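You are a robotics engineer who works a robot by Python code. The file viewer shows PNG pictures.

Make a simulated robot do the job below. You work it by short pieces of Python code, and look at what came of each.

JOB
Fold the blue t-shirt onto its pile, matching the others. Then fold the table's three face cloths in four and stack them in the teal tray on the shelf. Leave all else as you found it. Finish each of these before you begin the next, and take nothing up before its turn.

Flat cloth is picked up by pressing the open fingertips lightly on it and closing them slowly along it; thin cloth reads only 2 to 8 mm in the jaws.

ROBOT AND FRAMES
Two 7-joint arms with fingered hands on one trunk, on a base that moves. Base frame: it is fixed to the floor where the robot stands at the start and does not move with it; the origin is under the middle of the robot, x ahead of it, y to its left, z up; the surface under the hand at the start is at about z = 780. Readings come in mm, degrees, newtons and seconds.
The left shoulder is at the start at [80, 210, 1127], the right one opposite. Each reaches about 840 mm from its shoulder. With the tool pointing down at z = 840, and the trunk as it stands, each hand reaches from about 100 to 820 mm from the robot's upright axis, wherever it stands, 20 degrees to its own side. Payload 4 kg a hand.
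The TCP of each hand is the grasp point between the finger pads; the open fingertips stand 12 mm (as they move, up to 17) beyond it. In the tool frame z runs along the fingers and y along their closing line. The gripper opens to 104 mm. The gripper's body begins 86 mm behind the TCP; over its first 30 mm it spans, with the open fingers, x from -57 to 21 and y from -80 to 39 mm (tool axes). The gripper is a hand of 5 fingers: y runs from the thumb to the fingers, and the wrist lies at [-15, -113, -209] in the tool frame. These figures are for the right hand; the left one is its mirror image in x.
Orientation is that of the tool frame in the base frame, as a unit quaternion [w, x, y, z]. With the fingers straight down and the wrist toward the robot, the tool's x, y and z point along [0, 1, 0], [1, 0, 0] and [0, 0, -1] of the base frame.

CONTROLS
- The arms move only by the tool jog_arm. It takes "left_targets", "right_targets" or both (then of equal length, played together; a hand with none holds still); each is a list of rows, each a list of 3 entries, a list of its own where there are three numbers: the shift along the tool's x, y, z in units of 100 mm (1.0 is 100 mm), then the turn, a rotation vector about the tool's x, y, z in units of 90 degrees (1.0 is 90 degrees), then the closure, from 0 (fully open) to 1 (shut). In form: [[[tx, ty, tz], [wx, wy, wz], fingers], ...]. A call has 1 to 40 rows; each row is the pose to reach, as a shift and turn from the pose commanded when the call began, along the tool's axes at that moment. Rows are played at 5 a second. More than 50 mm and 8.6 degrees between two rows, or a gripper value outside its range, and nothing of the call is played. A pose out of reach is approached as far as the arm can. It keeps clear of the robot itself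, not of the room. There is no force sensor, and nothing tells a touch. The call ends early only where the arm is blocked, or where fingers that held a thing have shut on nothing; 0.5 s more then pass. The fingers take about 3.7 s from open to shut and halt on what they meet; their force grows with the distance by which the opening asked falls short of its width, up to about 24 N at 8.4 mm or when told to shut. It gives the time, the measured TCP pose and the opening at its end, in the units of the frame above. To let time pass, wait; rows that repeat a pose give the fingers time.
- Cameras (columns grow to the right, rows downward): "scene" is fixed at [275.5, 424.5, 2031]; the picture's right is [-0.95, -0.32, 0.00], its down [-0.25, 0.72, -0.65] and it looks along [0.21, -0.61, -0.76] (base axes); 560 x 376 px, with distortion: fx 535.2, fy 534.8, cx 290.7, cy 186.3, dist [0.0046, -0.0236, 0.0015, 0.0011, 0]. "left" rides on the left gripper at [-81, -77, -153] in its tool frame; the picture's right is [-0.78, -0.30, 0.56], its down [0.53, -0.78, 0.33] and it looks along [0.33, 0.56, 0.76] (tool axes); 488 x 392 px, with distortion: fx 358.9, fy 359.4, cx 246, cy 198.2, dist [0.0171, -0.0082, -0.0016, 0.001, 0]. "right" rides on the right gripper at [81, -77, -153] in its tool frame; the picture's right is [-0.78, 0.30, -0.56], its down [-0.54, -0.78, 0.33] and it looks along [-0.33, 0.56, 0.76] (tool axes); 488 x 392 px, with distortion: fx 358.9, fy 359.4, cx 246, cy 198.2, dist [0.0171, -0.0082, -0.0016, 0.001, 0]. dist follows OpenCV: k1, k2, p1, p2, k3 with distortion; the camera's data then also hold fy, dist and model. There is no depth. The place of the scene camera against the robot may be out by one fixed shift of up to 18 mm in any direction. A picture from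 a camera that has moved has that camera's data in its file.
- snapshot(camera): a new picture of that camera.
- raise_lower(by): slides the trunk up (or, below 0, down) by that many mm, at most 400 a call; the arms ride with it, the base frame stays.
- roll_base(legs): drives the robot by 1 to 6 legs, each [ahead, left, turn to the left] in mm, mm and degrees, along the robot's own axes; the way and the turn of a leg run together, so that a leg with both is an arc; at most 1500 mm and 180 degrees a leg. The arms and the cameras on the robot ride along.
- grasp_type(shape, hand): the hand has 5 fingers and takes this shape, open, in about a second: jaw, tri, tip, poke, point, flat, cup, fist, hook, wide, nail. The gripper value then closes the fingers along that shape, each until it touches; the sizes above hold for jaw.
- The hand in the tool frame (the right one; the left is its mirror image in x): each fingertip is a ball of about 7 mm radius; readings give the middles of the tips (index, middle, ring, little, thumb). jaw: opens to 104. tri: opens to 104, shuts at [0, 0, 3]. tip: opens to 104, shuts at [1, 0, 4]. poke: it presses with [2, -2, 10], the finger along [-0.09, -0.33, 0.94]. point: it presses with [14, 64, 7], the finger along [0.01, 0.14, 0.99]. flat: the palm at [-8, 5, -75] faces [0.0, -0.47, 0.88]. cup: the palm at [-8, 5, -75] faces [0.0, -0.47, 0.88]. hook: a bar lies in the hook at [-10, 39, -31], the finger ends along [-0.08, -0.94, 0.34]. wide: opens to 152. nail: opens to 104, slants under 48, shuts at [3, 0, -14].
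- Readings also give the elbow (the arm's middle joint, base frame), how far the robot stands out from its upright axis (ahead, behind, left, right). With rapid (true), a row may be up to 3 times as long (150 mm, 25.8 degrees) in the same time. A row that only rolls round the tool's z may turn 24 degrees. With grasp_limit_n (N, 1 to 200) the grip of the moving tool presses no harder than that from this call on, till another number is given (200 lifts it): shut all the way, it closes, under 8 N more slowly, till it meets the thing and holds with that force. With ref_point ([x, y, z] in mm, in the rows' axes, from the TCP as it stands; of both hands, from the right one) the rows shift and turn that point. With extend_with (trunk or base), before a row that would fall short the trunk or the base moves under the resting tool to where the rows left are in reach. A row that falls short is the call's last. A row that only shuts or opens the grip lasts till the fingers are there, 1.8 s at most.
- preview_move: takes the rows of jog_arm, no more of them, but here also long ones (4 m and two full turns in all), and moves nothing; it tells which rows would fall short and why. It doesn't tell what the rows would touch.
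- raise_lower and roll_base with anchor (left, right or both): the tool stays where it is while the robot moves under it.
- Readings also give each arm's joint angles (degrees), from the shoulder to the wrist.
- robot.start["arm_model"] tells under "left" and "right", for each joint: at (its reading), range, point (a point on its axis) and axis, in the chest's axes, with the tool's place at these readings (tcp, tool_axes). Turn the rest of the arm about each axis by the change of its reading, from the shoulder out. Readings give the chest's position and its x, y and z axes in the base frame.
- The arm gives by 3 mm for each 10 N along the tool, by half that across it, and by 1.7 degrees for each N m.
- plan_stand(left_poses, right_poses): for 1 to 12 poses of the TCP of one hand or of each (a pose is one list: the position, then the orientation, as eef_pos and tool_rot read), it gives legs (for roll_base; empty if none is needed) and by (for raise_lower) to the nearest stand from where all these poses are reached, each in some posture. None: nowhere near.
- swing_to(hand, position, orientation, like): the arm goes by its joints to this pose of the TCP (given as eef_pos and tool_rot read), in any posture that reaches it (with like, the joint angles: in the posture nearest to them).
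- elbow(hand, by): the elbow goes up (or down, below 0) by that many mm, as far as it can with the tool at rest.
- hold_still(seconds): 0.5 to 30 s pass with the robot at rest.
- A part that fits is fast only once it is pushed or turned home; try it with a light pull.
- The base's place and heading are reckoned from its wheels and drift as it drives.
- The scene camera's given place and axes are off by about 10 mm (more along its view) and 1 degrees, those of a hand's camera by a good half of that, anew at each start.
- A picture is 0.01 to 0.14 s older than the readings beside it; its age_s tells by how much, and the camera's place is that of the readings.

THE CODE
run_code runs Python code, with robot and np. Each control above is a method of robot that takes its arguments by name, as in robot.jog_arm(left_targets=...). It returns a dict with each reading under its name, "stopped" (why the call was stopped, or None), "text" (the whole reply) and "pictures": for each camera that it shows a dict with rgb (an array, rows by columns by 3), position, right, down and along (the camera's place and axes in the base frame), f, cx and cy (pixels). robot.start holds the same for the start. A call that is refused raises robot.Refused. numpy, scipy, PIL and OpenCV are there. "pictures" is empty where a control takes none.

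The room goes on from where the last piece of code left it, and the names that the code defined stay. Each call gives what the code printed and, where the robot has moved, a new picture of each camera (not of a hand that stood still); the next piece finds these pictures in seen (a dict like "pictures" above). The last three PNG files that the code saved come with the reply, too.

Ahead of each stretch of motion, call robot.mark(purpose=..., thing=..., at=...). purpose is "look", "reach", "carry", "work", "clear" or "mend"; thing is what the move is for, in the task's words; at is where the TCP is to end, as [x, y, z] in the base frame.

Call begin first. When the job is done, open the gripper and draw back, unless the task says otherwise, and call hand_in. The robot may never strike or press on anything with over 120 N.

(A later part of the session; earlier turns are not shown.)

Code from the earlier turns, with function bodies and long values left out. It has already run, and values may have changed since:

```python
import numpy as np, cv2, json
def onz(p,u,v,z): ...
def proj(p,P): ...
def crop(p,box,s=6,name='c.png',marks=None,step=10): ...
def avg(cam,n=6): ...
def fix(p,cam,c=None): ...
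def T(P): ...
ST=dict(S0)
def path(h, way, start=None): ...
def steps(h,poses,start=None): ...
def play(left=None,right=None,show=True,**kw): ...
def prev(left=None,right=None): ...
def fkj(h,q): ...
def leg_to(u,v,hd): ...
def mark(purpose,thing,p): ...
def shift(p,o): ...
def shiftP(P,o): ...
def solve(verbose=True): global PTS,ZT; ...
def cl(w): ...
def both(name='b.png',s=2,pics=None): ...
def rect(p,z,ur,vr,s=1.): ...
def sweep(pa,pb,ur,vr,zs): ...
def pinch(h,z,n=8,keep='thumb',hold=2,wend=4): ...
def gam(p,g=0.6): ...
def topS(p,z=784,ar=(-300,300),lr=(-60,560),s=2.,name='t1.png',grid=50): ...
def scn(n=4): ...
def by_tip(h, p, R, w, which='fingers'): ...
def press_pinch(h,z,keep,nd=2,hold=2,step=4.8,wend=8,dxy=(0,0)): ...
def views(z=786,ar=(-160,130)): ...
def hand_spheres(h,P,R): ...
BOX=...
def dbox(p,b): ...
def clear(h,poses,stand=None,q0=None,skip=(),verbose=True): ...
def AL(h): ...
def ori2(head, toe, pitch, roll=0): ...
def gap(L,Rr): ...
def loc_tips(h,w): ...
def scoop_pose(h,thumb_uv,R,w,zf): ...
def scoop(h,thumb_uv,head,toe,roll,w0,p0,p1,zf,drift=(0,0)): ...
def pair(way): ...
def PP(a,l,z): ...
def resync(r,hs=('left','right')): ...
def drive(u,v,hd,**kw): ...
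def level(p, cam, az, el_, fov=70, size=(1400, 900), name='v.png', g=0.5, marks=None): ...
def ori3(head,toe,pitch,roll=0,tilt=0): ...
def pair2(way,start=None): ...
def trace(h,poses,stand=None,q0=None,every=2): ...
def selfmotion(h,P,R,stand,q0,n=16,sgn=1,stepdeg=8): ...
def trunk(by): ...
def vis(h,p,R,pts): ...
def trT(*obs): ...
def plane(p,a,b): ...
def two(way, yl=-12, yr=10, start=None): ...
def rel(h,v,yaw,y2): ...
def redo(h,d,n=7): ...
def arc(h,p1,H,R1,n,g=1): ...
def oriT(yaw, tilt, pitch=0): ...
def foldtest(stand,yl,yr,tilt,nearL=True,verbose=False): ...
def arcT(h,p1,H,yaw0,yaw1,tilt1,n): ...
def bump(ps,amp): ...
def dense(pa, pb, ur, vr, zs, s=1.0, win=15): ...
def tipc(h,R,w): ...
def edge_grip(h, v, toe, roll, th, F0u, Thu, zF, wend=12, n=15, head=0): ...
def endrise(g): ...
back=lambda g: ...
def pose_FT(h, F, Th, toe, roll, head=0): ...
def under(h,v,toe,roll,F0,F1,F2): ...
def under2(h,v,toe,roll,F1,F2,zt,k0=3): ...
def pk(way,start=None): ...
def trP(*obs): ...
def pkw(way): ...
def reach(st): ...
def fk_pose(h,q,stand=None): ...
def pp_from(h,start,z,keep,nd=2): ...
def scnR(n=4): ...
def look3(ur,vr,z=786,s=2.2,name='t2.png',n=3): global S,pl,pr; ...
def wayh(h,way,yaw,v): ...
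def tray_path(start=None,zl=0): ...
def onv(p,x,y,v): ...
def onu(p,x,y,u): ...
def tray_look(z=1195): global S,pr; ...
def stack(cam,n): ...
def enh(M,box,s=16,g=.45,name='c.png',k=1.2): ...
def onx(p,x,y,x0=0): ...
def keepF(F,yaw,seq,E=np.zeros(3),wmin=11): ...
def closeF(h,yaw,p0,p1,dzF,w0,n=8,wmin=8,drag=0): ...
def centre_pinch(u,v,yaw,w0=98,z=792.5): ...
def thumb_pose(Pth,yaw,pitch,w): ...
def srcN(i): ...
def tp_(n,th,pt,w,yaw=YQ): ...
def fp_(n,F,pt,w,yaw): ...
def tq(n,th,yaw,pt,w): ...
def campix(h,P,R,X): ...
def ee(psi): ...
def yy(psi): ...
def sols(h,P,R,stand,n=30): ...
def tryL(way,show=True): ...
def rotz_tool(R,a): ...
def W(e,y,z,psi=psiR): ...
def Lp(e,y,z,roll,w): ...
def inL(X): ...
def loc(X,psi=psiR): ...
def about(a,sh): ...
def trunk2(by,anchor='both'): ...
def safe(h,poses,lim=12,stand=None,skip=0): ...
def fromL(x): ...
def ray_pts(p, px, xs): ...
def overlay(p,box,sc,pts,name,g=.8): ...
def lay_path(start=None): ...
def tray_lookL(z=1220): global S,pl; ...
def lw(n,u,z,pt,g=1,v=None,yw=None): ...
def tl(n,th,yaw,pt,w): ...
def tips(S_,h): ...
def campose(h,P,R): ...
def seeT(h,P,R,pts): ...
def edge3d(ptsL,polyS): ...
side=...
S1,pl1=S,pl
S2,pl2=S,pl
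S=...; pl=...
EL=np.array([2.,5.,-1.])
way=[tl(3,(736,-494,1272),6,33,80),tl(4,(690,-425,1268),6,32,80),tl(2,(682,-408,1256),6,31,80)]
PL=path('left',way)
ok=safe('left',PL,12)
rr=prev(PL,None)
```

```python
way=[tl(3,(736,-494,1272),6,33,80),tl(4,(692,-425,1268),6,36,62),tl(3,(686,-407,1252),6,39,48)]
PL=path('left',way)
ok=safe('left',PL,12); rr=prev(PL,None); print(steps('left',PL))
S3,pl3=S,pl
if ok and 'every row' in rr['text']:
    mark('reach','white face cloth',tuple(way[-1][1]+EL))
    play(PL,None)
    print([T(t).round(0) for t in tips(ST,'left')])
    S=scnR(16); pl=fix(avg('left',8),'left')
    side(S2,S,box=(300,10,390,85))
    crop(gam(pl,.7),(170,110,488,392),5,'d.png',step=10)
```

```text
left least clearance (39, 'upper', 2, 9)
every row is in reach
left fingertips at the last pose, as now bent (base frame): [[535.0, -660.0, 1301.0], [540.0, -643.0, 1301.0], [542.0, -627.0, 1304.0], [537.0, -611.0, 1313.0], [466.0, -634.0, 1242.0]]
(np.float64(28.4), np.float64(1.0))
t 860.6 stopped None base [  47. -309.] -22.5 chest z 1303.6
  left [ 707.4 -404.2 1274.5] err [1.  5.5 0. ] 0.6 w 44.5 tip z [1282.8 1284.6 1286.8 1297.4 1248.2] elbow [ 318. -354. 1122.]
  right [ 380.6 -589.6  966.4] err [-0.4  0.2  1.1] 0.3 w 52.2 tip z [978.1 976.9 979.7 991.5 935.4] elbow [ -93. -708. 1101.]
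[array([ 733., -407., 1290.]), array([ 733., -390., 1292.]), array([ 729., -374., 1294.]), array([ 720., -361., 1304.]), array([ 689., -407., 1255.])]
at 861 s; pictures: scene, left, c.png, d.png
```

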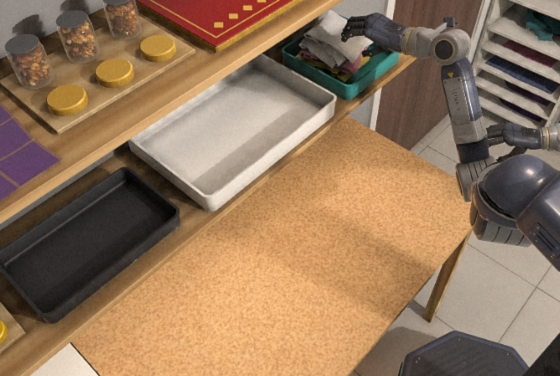

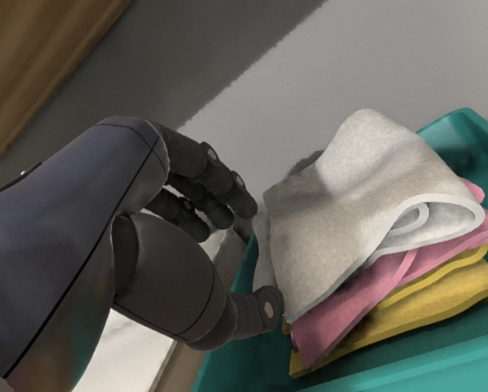

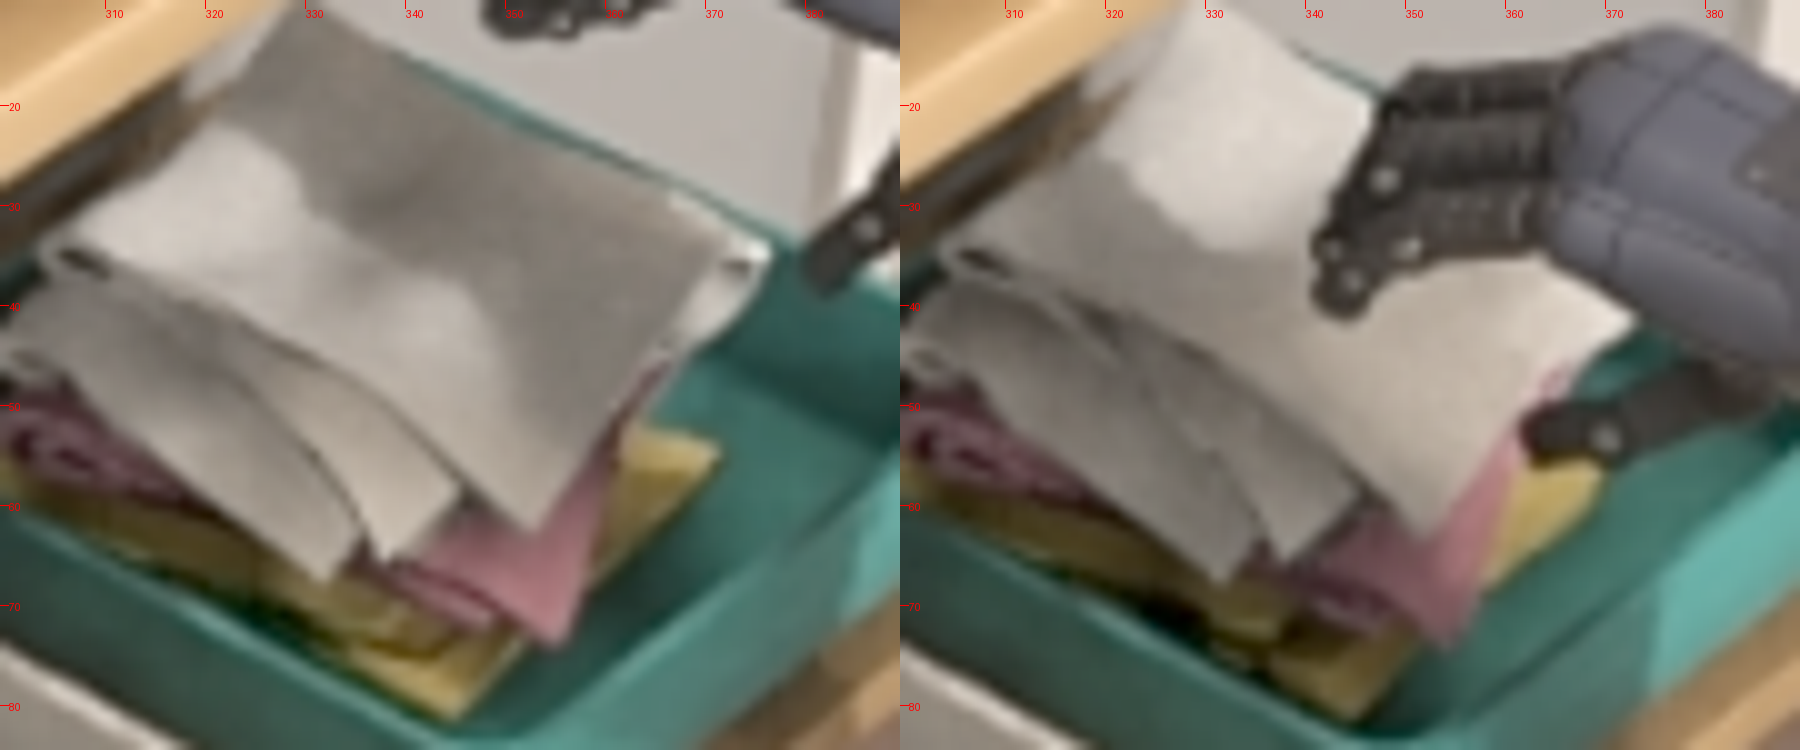

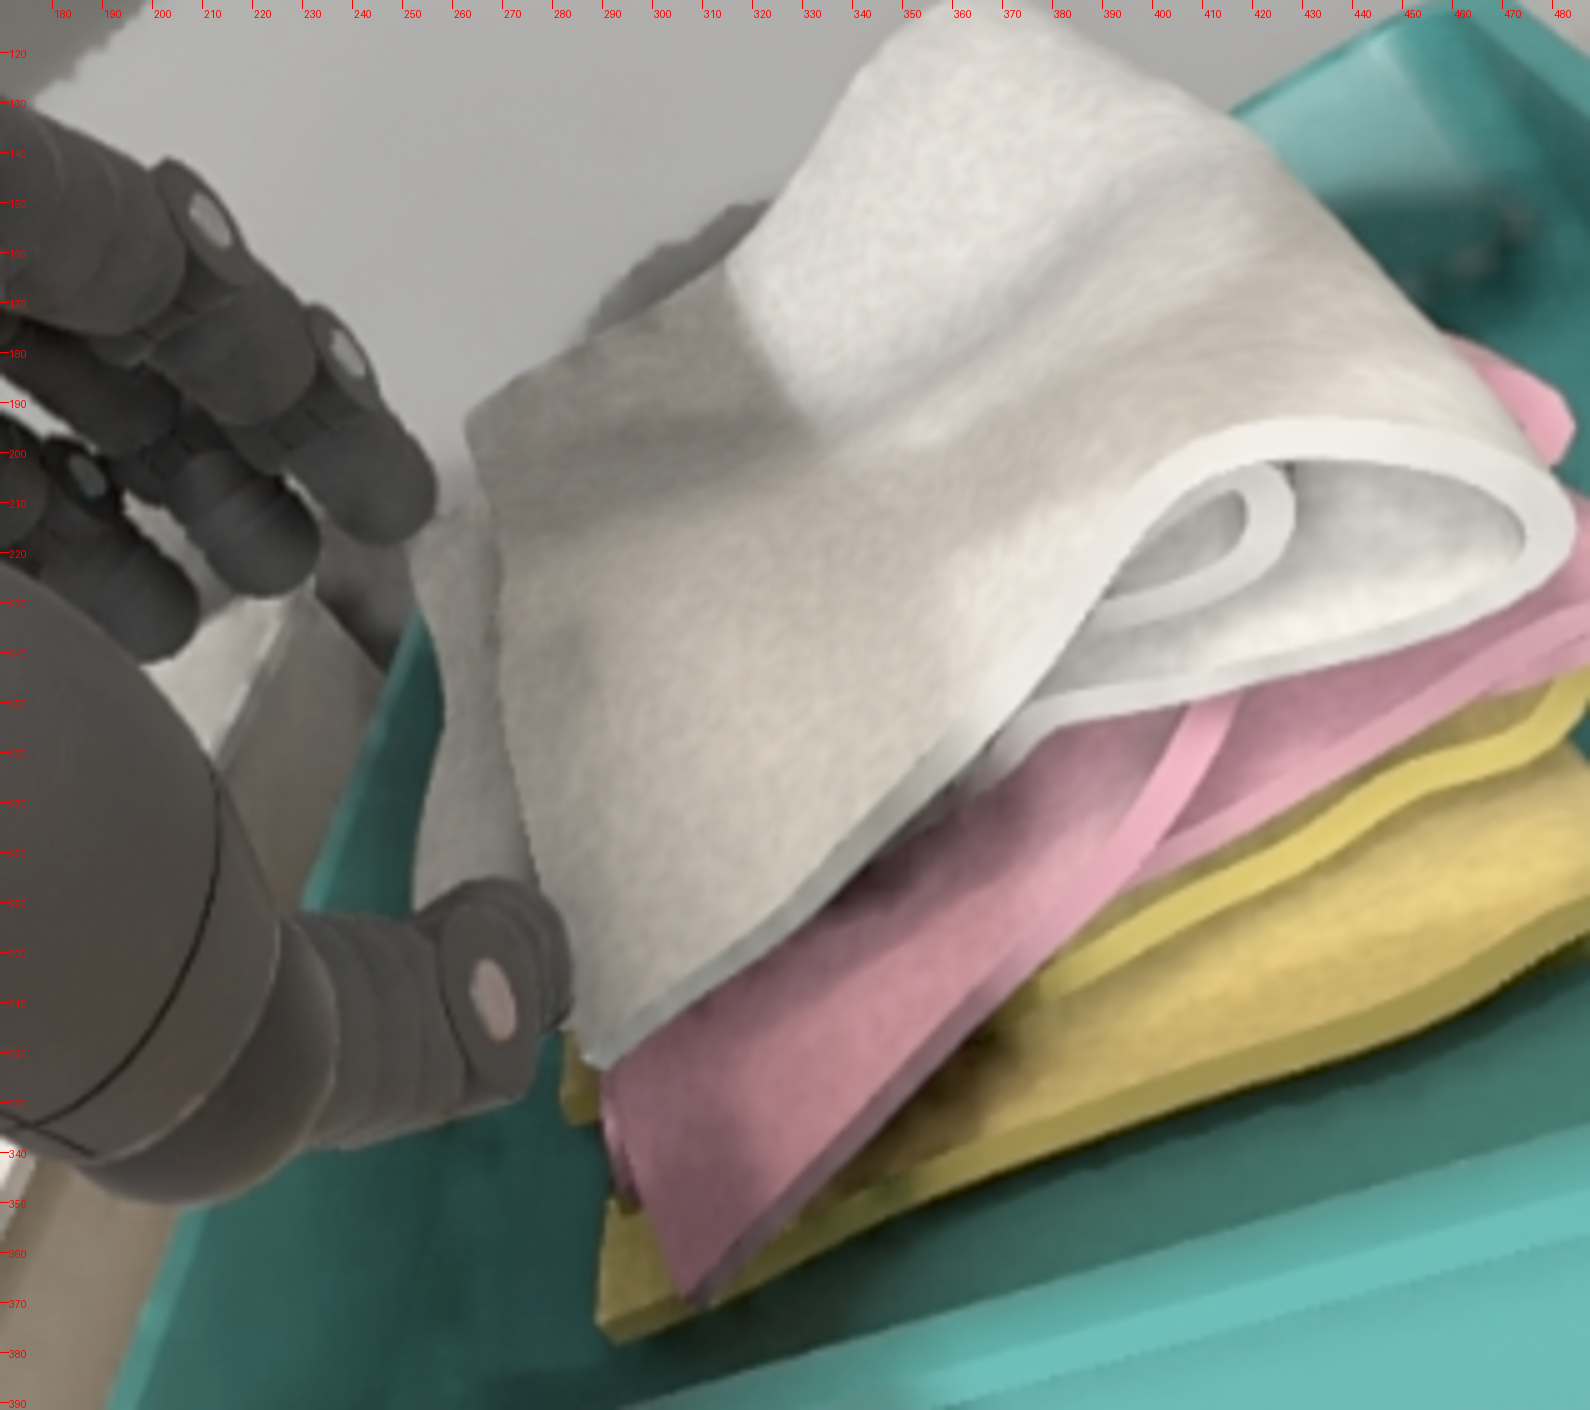

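```python
tp=tips(ST,'left'); print('tips in left',proj(pl,tp).round(0),'scene',proj(S,tp).round(1))
print('P1',trT((S,352.5,63),(pl,289,321)),'pinkNL',trT((S,354.5,74.5),(pl,309,368)))
print('white edge'); edge3d([(300,313),(312,304),(325,294),(340,281),(355,266)],[(352.5,63),(356,56.5),(360,50),(364,44)])
print('pink edge'); edge3d([(320,354),(335,339),(350,323),(370,301),(390,280)],[(354.5,74.5),(357,69),(359,62),(360.5,55),(362,50),(365,46)])
print('rim',[T(onz(pl,x,y,1220)).round(0) for x,y in ((300,388),(400,360),(480,336))])
```

```text
tips in left [[246. 209.]
 [223. 220.]
 [199. 233.]
 [168. 237.]
 [269. 302.]] scene [[351.8  34.2]
 [347.3  36.7]
 [344.3  39.5]
 [344.3  39.6]
 [364.8  53.5]]
P1 (array([ 712.1, -392.2, 1223.4]), array([0.6, 0.6])) pinkNL (array([ 700.6, -388.7, 1196.5]), array([0.4, 0.4]))
white edge
(300, 313) (array([ 715.6, -399.1, 1222.3]), array([0., 0.]))
(312, 304) (array([ 718.6, -407.7, 1222.5]), array([0., 0.]))
(325, 294) (array([ 721.7, -417. , 1223.1]), array([0., 0.]))
(340, 281) (array([ 724.8, -428.3, 1224.9]), array([0., 0.]))
(355, 266) (array([ 727.2, -440.4, 1228.4]), array([0., 0.]))
pink edge
(320, 354) (array([ 704. , -398.4, 1199.7]), array([0.1, 0.1]))
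(335, 339) (array([ 708.7, -410. , 1201.8]), array([0.1, 0.1]))
(350, 323) (array([ 714.2, -421.4, 1203.9]), array([0., 0.]))
(370, 301) (array([ 722.3, -436.2, 1206.3]), array([0.1, 0.1]))
(390, 280) (array([ 730.4, -450.7, 1208.2]), array([0., 0.]))
rim [array([ 667., -403., 1220.]), array([ 666., -453., 1220.]), array([ 666., -484., 1220.])]
at 861 s; pictures: none, as the robot has not moved
```

```python
EL=np.array([2.,5.,0.])
way=[tl(3,(701,-404,1232),6,41,56),tl(3,(706,-404,1216),6,41,56)]
PL=path('left',way)
clear('left',PL); rr=prev(PL,None); print(steps('left',PL))
ok=safe('left',PL,0)
if ok and 'every row' in rr['text']:
    mark('reach','white face cloth',tuple(way[-1][1]+EL))
    play(PL,None)
    print([T(t).round(1) for t in tips(ST,'left')])
    S=scnR(16); pl=fix(avg('left',8),'left')
    crop(gam(S,.7),(310,25,390,95),14,'c.png')
    crop(gam(pl,.7),(170,130,420,392),5,'d.png',step=10)
```

```text
left ik err 0.0 {'shelf': (45, 5, 7), 'tray_near': (7, 5, 7)} q [-37.  53.  27.  87. -61. -60.  23.]
every row is in reach
left fingertips at the last pose, as now bent (base frame): [[543.0, -662.0, 1257.0], [550.0, -646.0, 1259.0], [553.0, -629.0, 1261.0], [549.0, -614.0, 1271.0], [504.0, -644.0, 1221.0]]
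(np.float64(10.7), np.float64(0.7))
left least clearance (7, 'tray_near', 5, 7)
t 862.1 stopped None base [  47. -309.] -22.5 chest z 1303.5
  left [ 730.7 -400.5 1240.9] err [2.  5.9 0.1] 0.6 w 54.9 tip z [1253.4 1254.2 1256.4 1268.6 1208.3] elbow [ 316. -335. 1102.]
  right [ 380.7 -589.6  966.4] err [-0.3  0.3  1.1] 0.3 w 52.2 tip z [978.1 976.9 979.7 991.5 935.4] elbow [ -93. -708. 1101.]
[array([ 759.7, -403.4, 1260.4]), array([ 757.6, -386.2, 1261.2]), array([ 754.3, -368.9, 1263.4]), array([ 746.1, -355.2, 1275.6]), array([ 705.4, -403.1, 1215.3])]
at 862 s; pictures: scene, left, c.png, d.png
```

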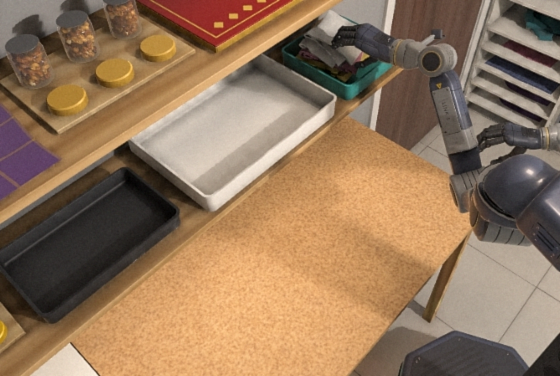

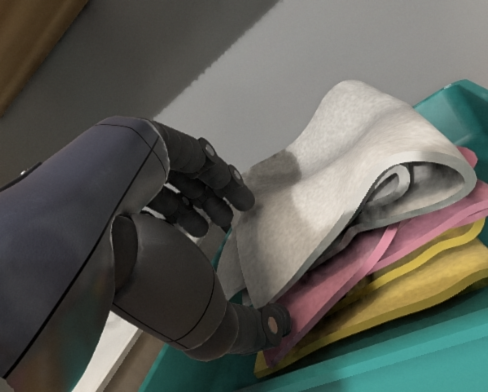

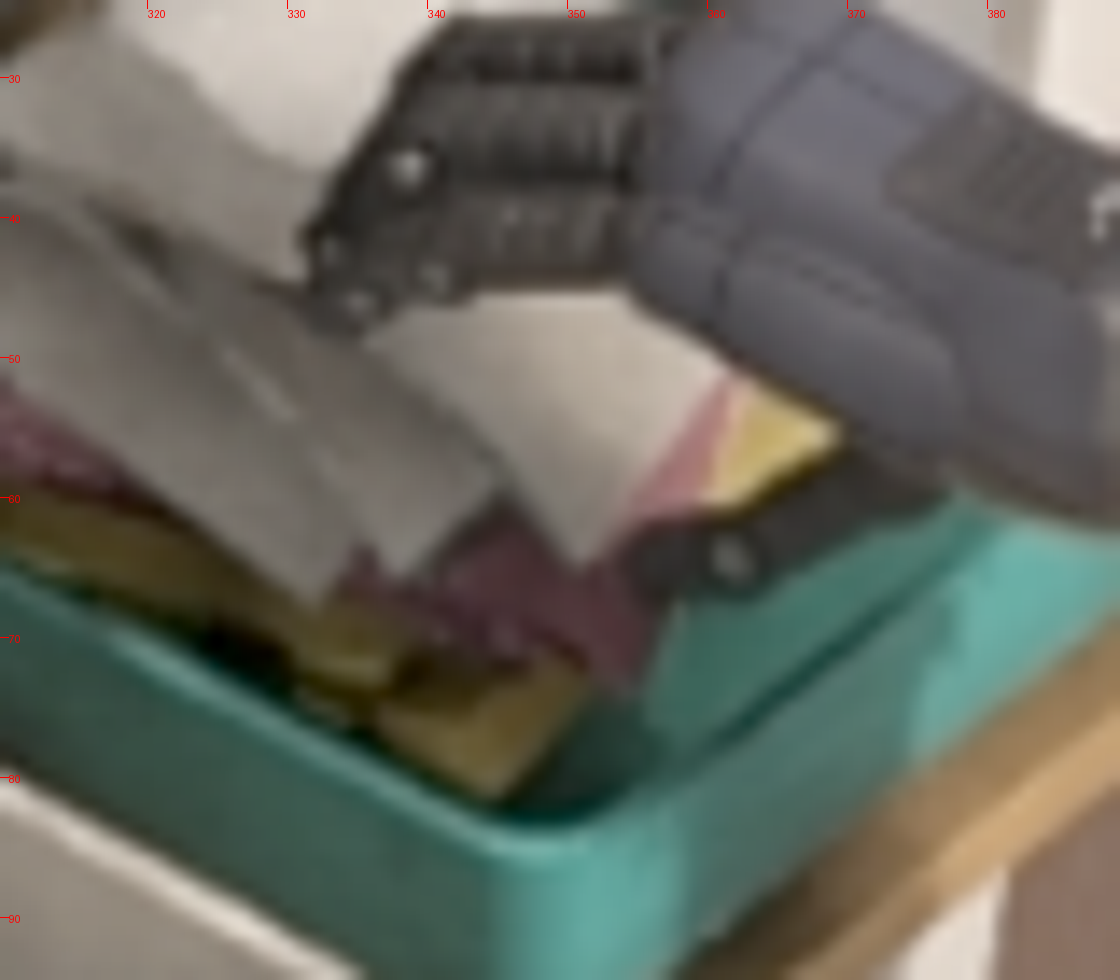

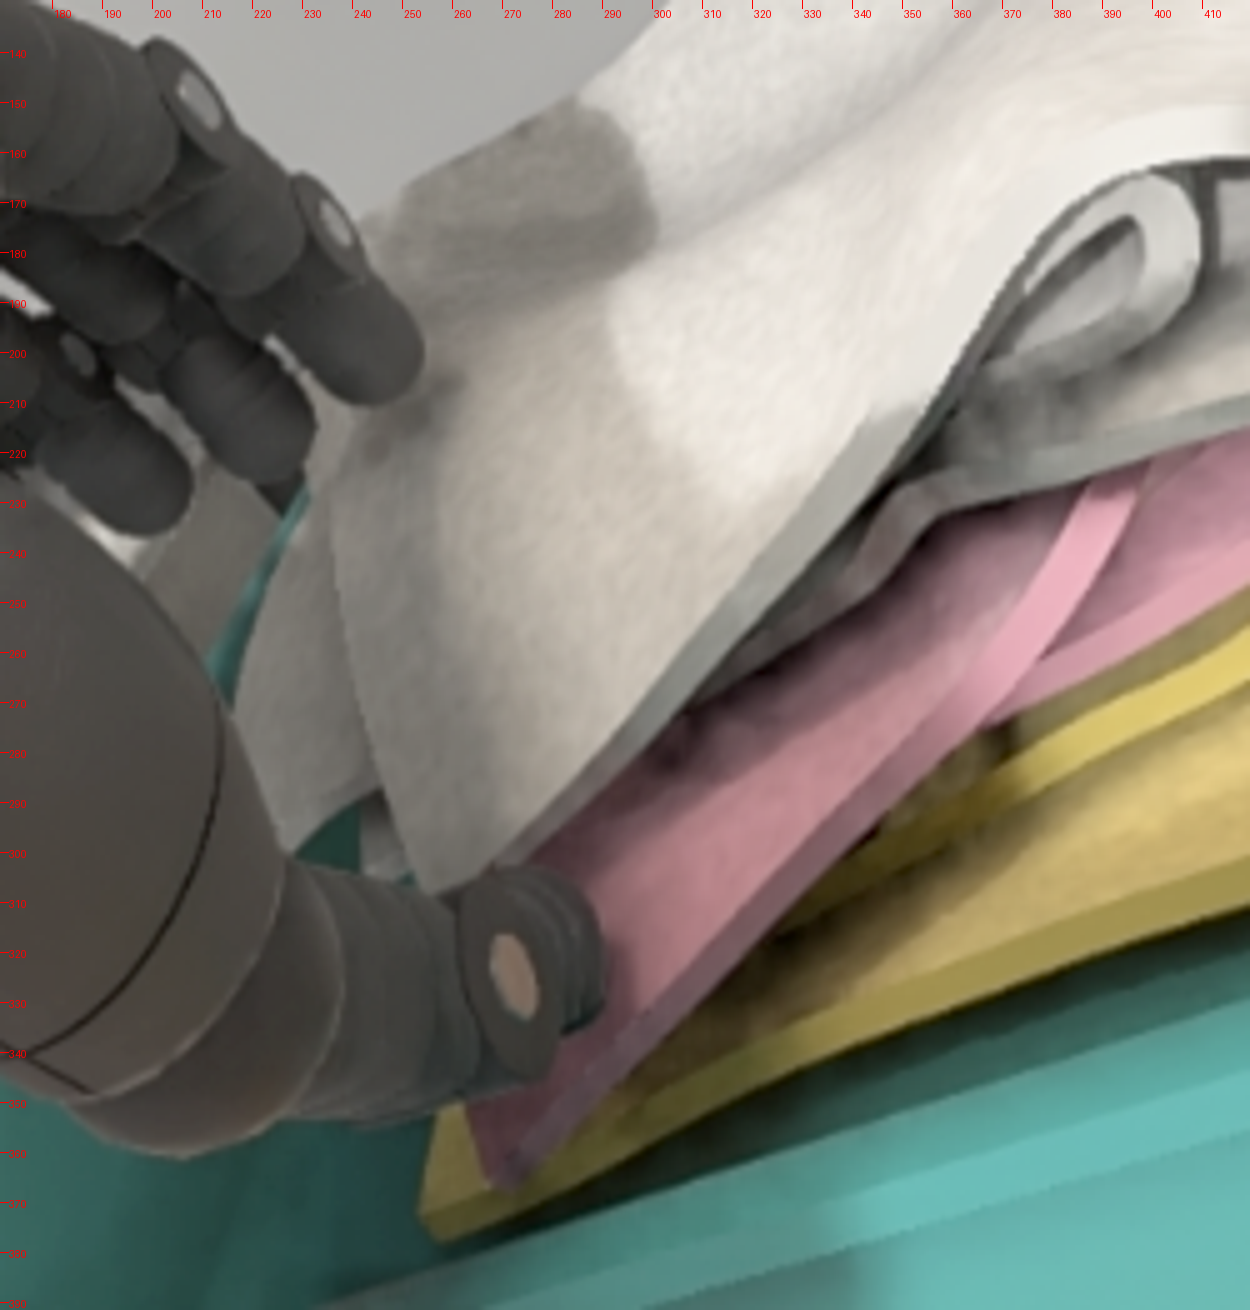

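```python
print('P1',trT((S,351,65),(pl,256,307)),'thumb proj',proj(S,tips(ST,'left')[4]).round(1),proj(pl,tips(ST,'left')[4]).round(0))
EL=np.array([1.5,5.9,-0.6])
way=[tl(3,(716,-402,1213.5),6,42,56),tl(3,(724,-401,1216),6,43,56),tl(2,(726,-401,1223),6,44,56)]
PL=path('left',way)
rr=prev(PL,None); print(steps('left',PL))
ok=safe('left',PL,2)
if ok and 'every row' in rr['text']:
    mark('reach','white face cloth',tuple(way[-1][1]+EL))
    play(PL,None)
    print([T(t).round(1) for t in tips(ST,'left')])
    S=scnR(16); pl=fix(avg('left',8),'left')
    crop(gam(S,.7),(310,25,390,95),14,'c.png')
    crop(gam(pl,.7),(170,130,420,392),5,'d.png',step=10)
```

```text
P1 (array([ 716.4, -391.2, 1218.2]), array([1.4, 1.4])) thumb proj [[357.2  65. ]] [[274. 321.]]
every row is in reach
left fingertips at the last pose, as now bent (base frame): [[565.0, -668.0, 1271.0], [570.0, -652.0, 1271.0], [572.0, -635.0, 1274.0], [570.0, -618.0, 1285.0], [517.0, -648.0, 1223.0]]
(np.float64(4.3), np.float64(0.5))
left least clearance (3, 'tray_near', 2, 7)
t 864.1 stopped None base [  47. -309.] -22.5 chest z 1303.5
  left [ 749.3 -398.4 1250.4] err [1.5 6.1 0.7] 0.6 w 55.0 tip z [1264.3 1265.1 1267.2 1279.1 1216.6] elbow [ 326. -333. 1105.]
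  right [ 380.7 -589.7  966.4] err [-0.4  0.1  1.1] 0.3 w 52.2 tip z [978.1 976.9 979.7 991.5 935.4] elbow [ -93. -708. 1101.]
[array([ 777.4, -401.4, 1271.3]), array([ 775.2, -384.2, 1272.1]), array([ 771.8, -366.9, 1274.2]), array([ 763. , -353.4, 1286.1]), array([ 725.3, -400.9, 1223.6])]
at 864 s; pictures: scene, left, c.png, d.png
```

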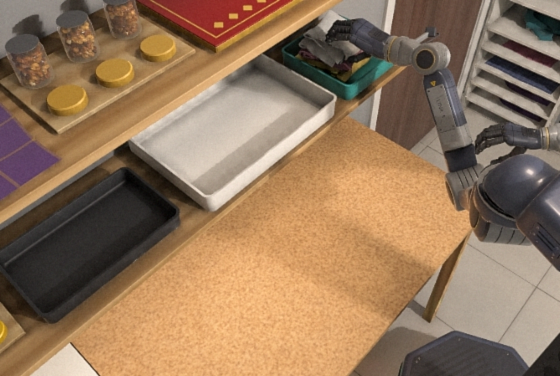

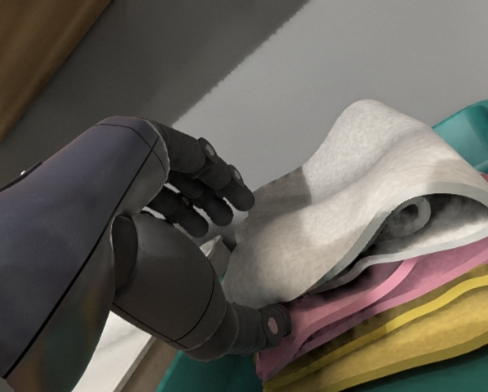

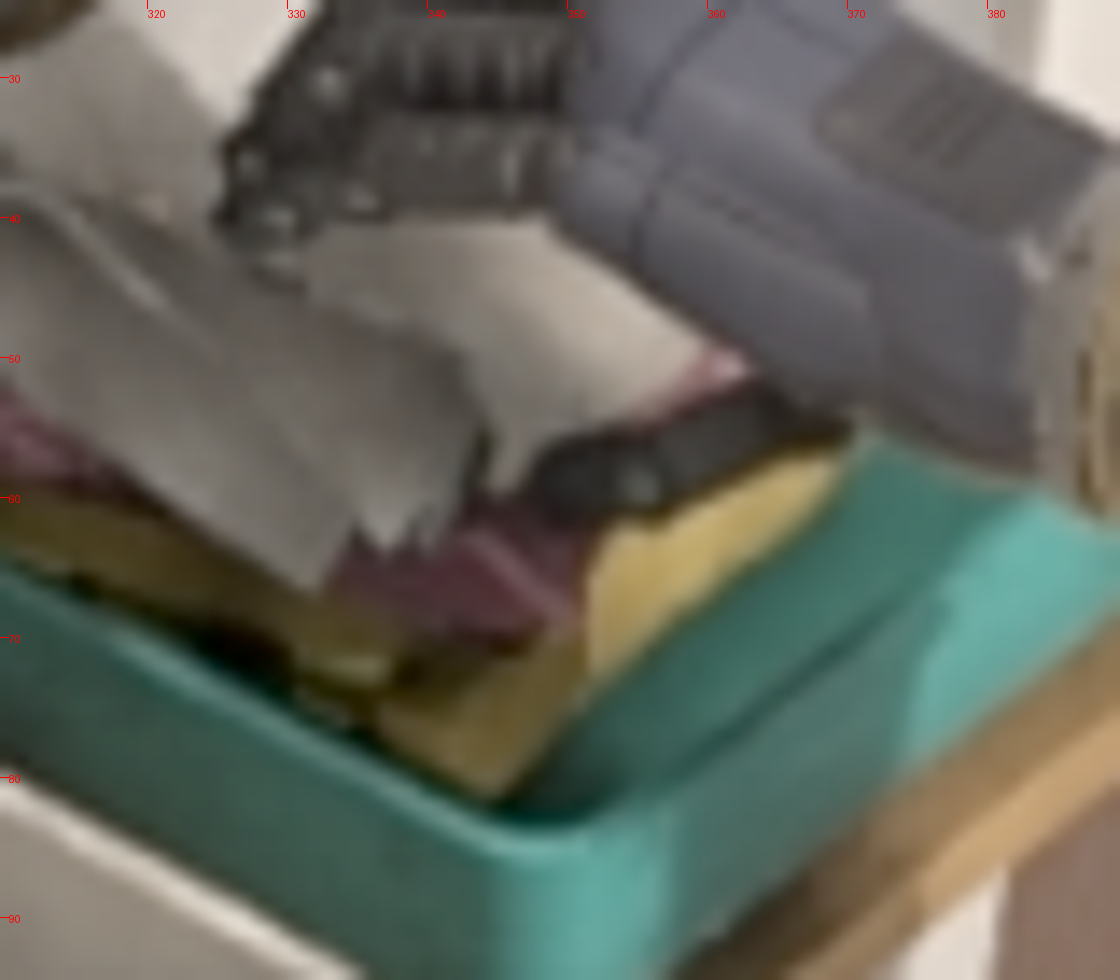

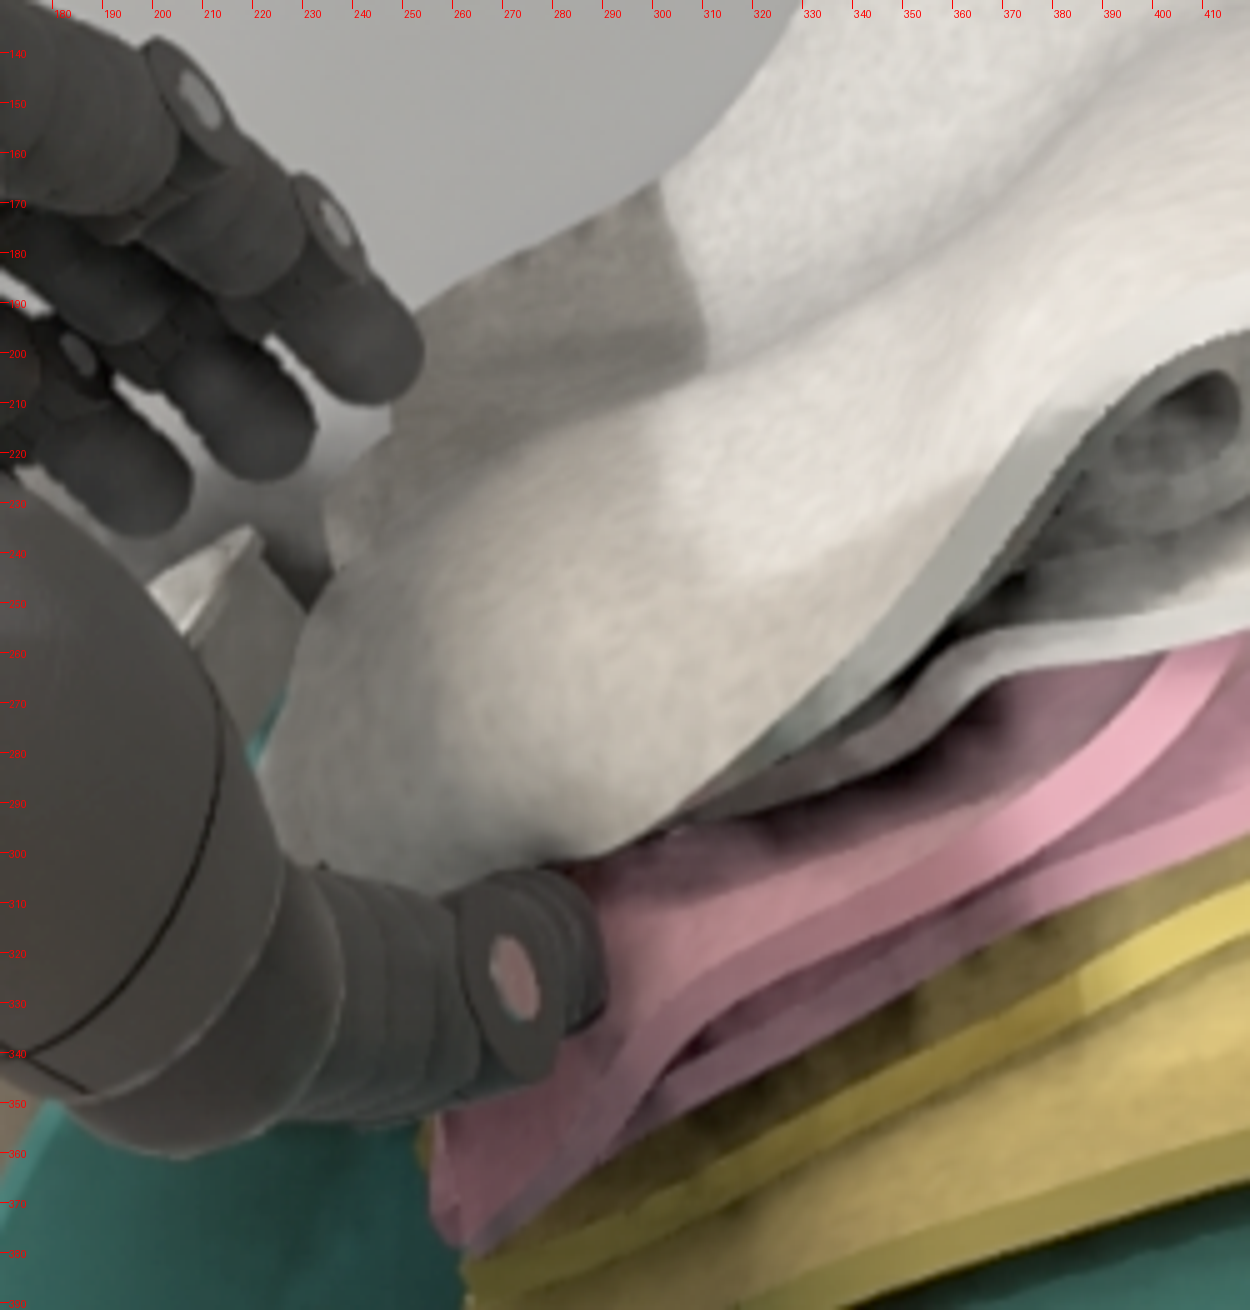

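```python
way=[tl(5,(725,-398,1240),6,46,56)]
PL=path('left',way)
rr=prev(PL,None); ok=safe('left',PL,4)
S4,pl4=S,pl
if ok and 'every row' in rr['text']:
    mark('work','white face cloth',tuple(way[-1][1]+EL))
    play(PL,None)
    print([T(t).round(1) for t in tips(ST,'left')])
    S=scnR(16); pl=fix(avg('left',8),'left')
    crop(gam(S,.7),(310,25,390,95),14,'c.png')
    crop(gam(pl,.7),(170,130,420,392),5,'d.png',step=10)
```

```text
every row is in reach
left fingertips at the last pose, as now bent (base frame): [[564.0, -664.0, 1290.0], [568.0, -648.0, 1290.0], [570.0, -631.0, 1293.0], [568.0, -615.0, 1303.0], [517.0, -645.0, 1240.0]]
left least clearance (13, 'tray_near', 0, 7)
t 865.5 stopped None base [  47. -309.] -22.5 chest z 1303.5
  left [ 747.6 -395.8 1267.5] err [ 1.7  5.7 -0. ] 0.7 w 55.0 tip z [1282.4 1283.1 1285.2 1296.7 1232.8] elbow [ 328. -334. 1108.]
  right [ 380.6 -589.6  966.5] err [-0.4  0.2  1.2] 0.3 w 52.2 tip z [978.2 977.  979.8 991.6 935.5] elbow [ -93. -708. 1101.]
[array([ 774.9, -398.9, 1289.4]), array([ 772.7, -381.7, 1290.1]), array([ 769.2, -364.4, 1292.2]), array([ 760. , -350.9, 1303.7]), array([ 724.6, -398.3, 1239.8])]
at 865 s; pictures: scene, left, c.png, d.png
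```

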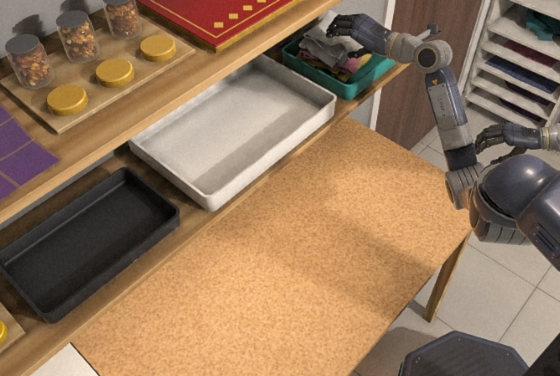

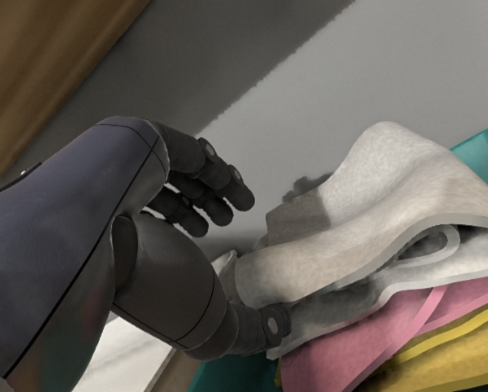

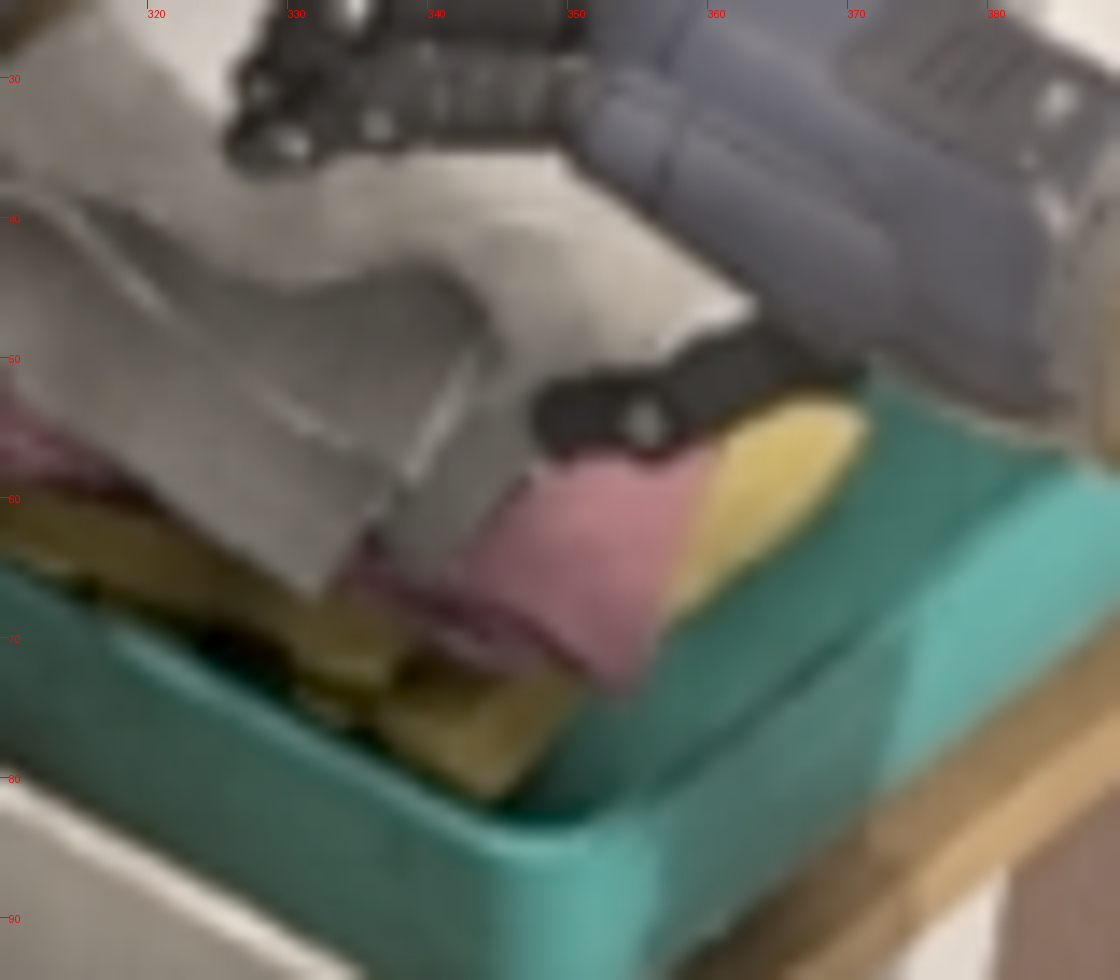

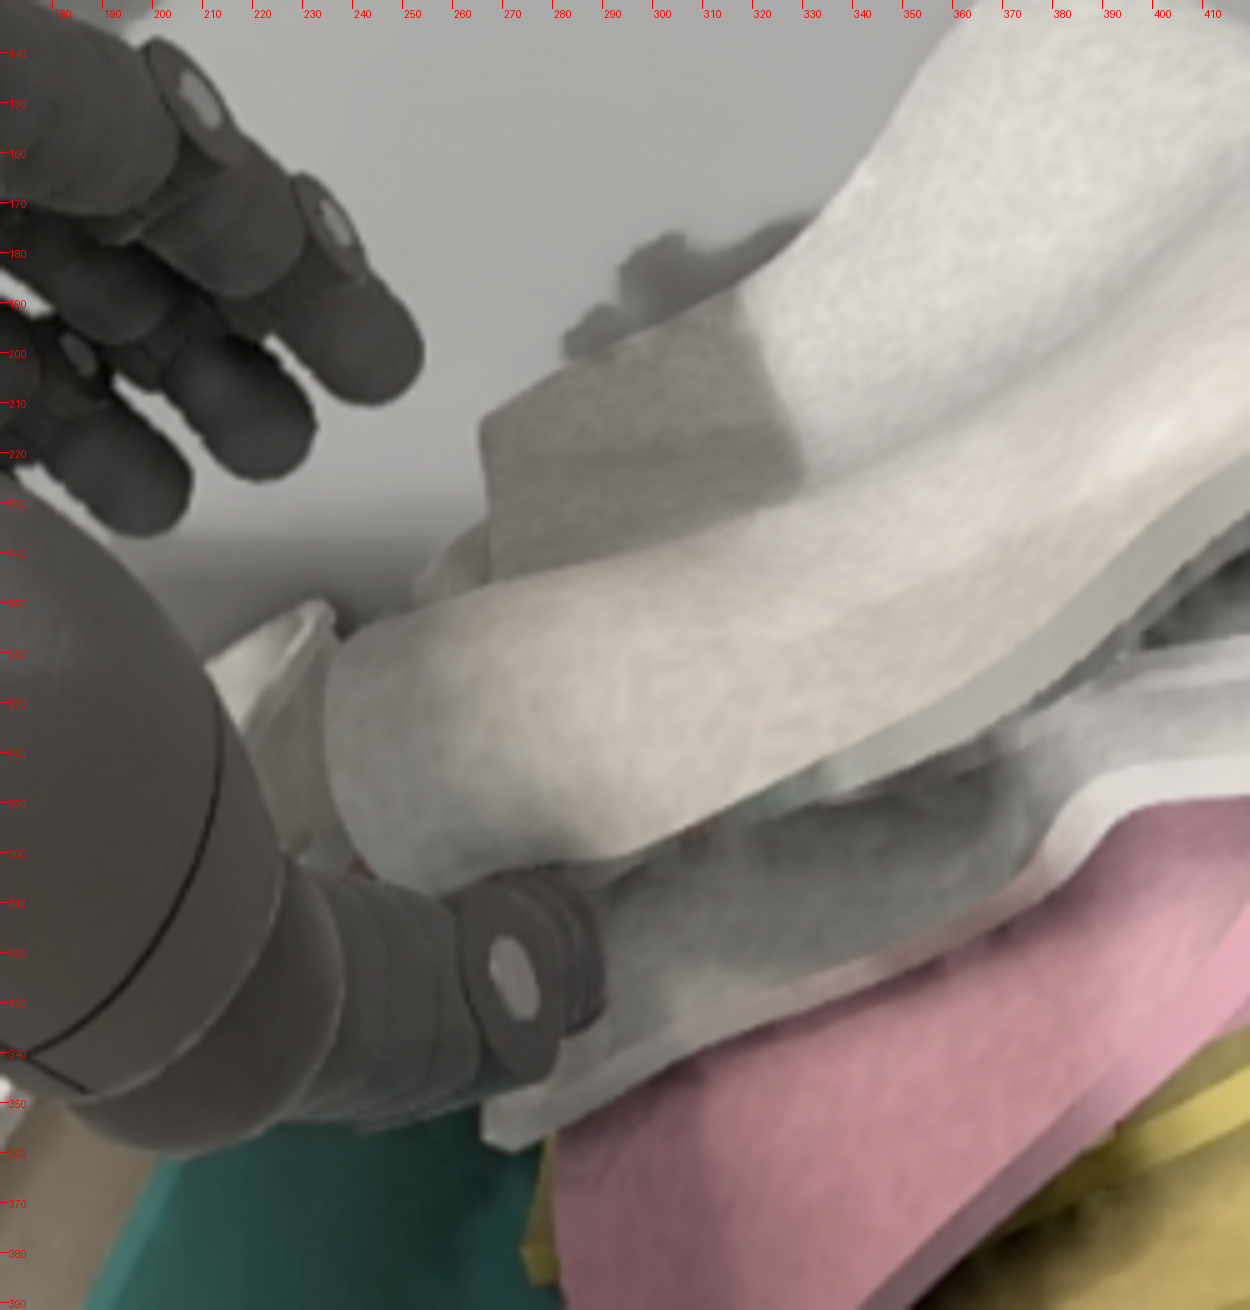

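```python
way=[tl(7,(726,-376,1241),6,46,56)]
PL=path('left',way)
rr=prev(PL,None); ok=safe('left',PL,8)
S5,pl5=S,pl
if ok and 'every row' in rr['text']:
    mark('work','white face cloth',tuple(way[-1][1]+EL))
    play(PL,None)
    print([T(t).round(1) for t in tips(ST,'left')])
    S=scnR(16); pl=fix(avg('left',8),'left')
    side(S5,S,box=(290,20,380,95))
    crop(gam(pl,.7),(190,110,488,392),5,'d.png',step=10)
```

```text
every row is in reach
left fingertips at the last pose, as now bent (base frame): [[573.0, -644.0, 1291.0], [578.0, -628.0, 1291.0], [580.0, -611.0, 1294.0], [577.0, -595.0, 1304.0], [527.0, -625.0, 1240.0]]
left least clearance (26, 'tray_near', 0, 7)
t 867.0 stopped None base [  47. -309.] -22.5 chest z 1303.5
  left [ 748.4 -373.7 1268.2] err [ 1.5  5.9 -0.3] 0.7 w 55.0 tip z [1283.  1283.8 1285.8 1297.4 1233.6] elbow [ 330. -328. 1103.]
  right [ 380.7 -589.5  966.5] err [-0.3  0.4  1.2] 0.3 w 52.2 tip z [978.2 977.  979.8 991.6 935.5] elbow [ -93. -708. 1101.]
[array([ 775.7, -376.7, 1290. ]), array([ 773.6, -359.5, 1290.8]), array([ 770. , -342.2, 1292.8]), array([ 760.8, -328.7, 1304.4]), array([ 725.3, -376.1, 1240.6])]
at 867 s; pictures: scene, left, c.png, d.png
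```

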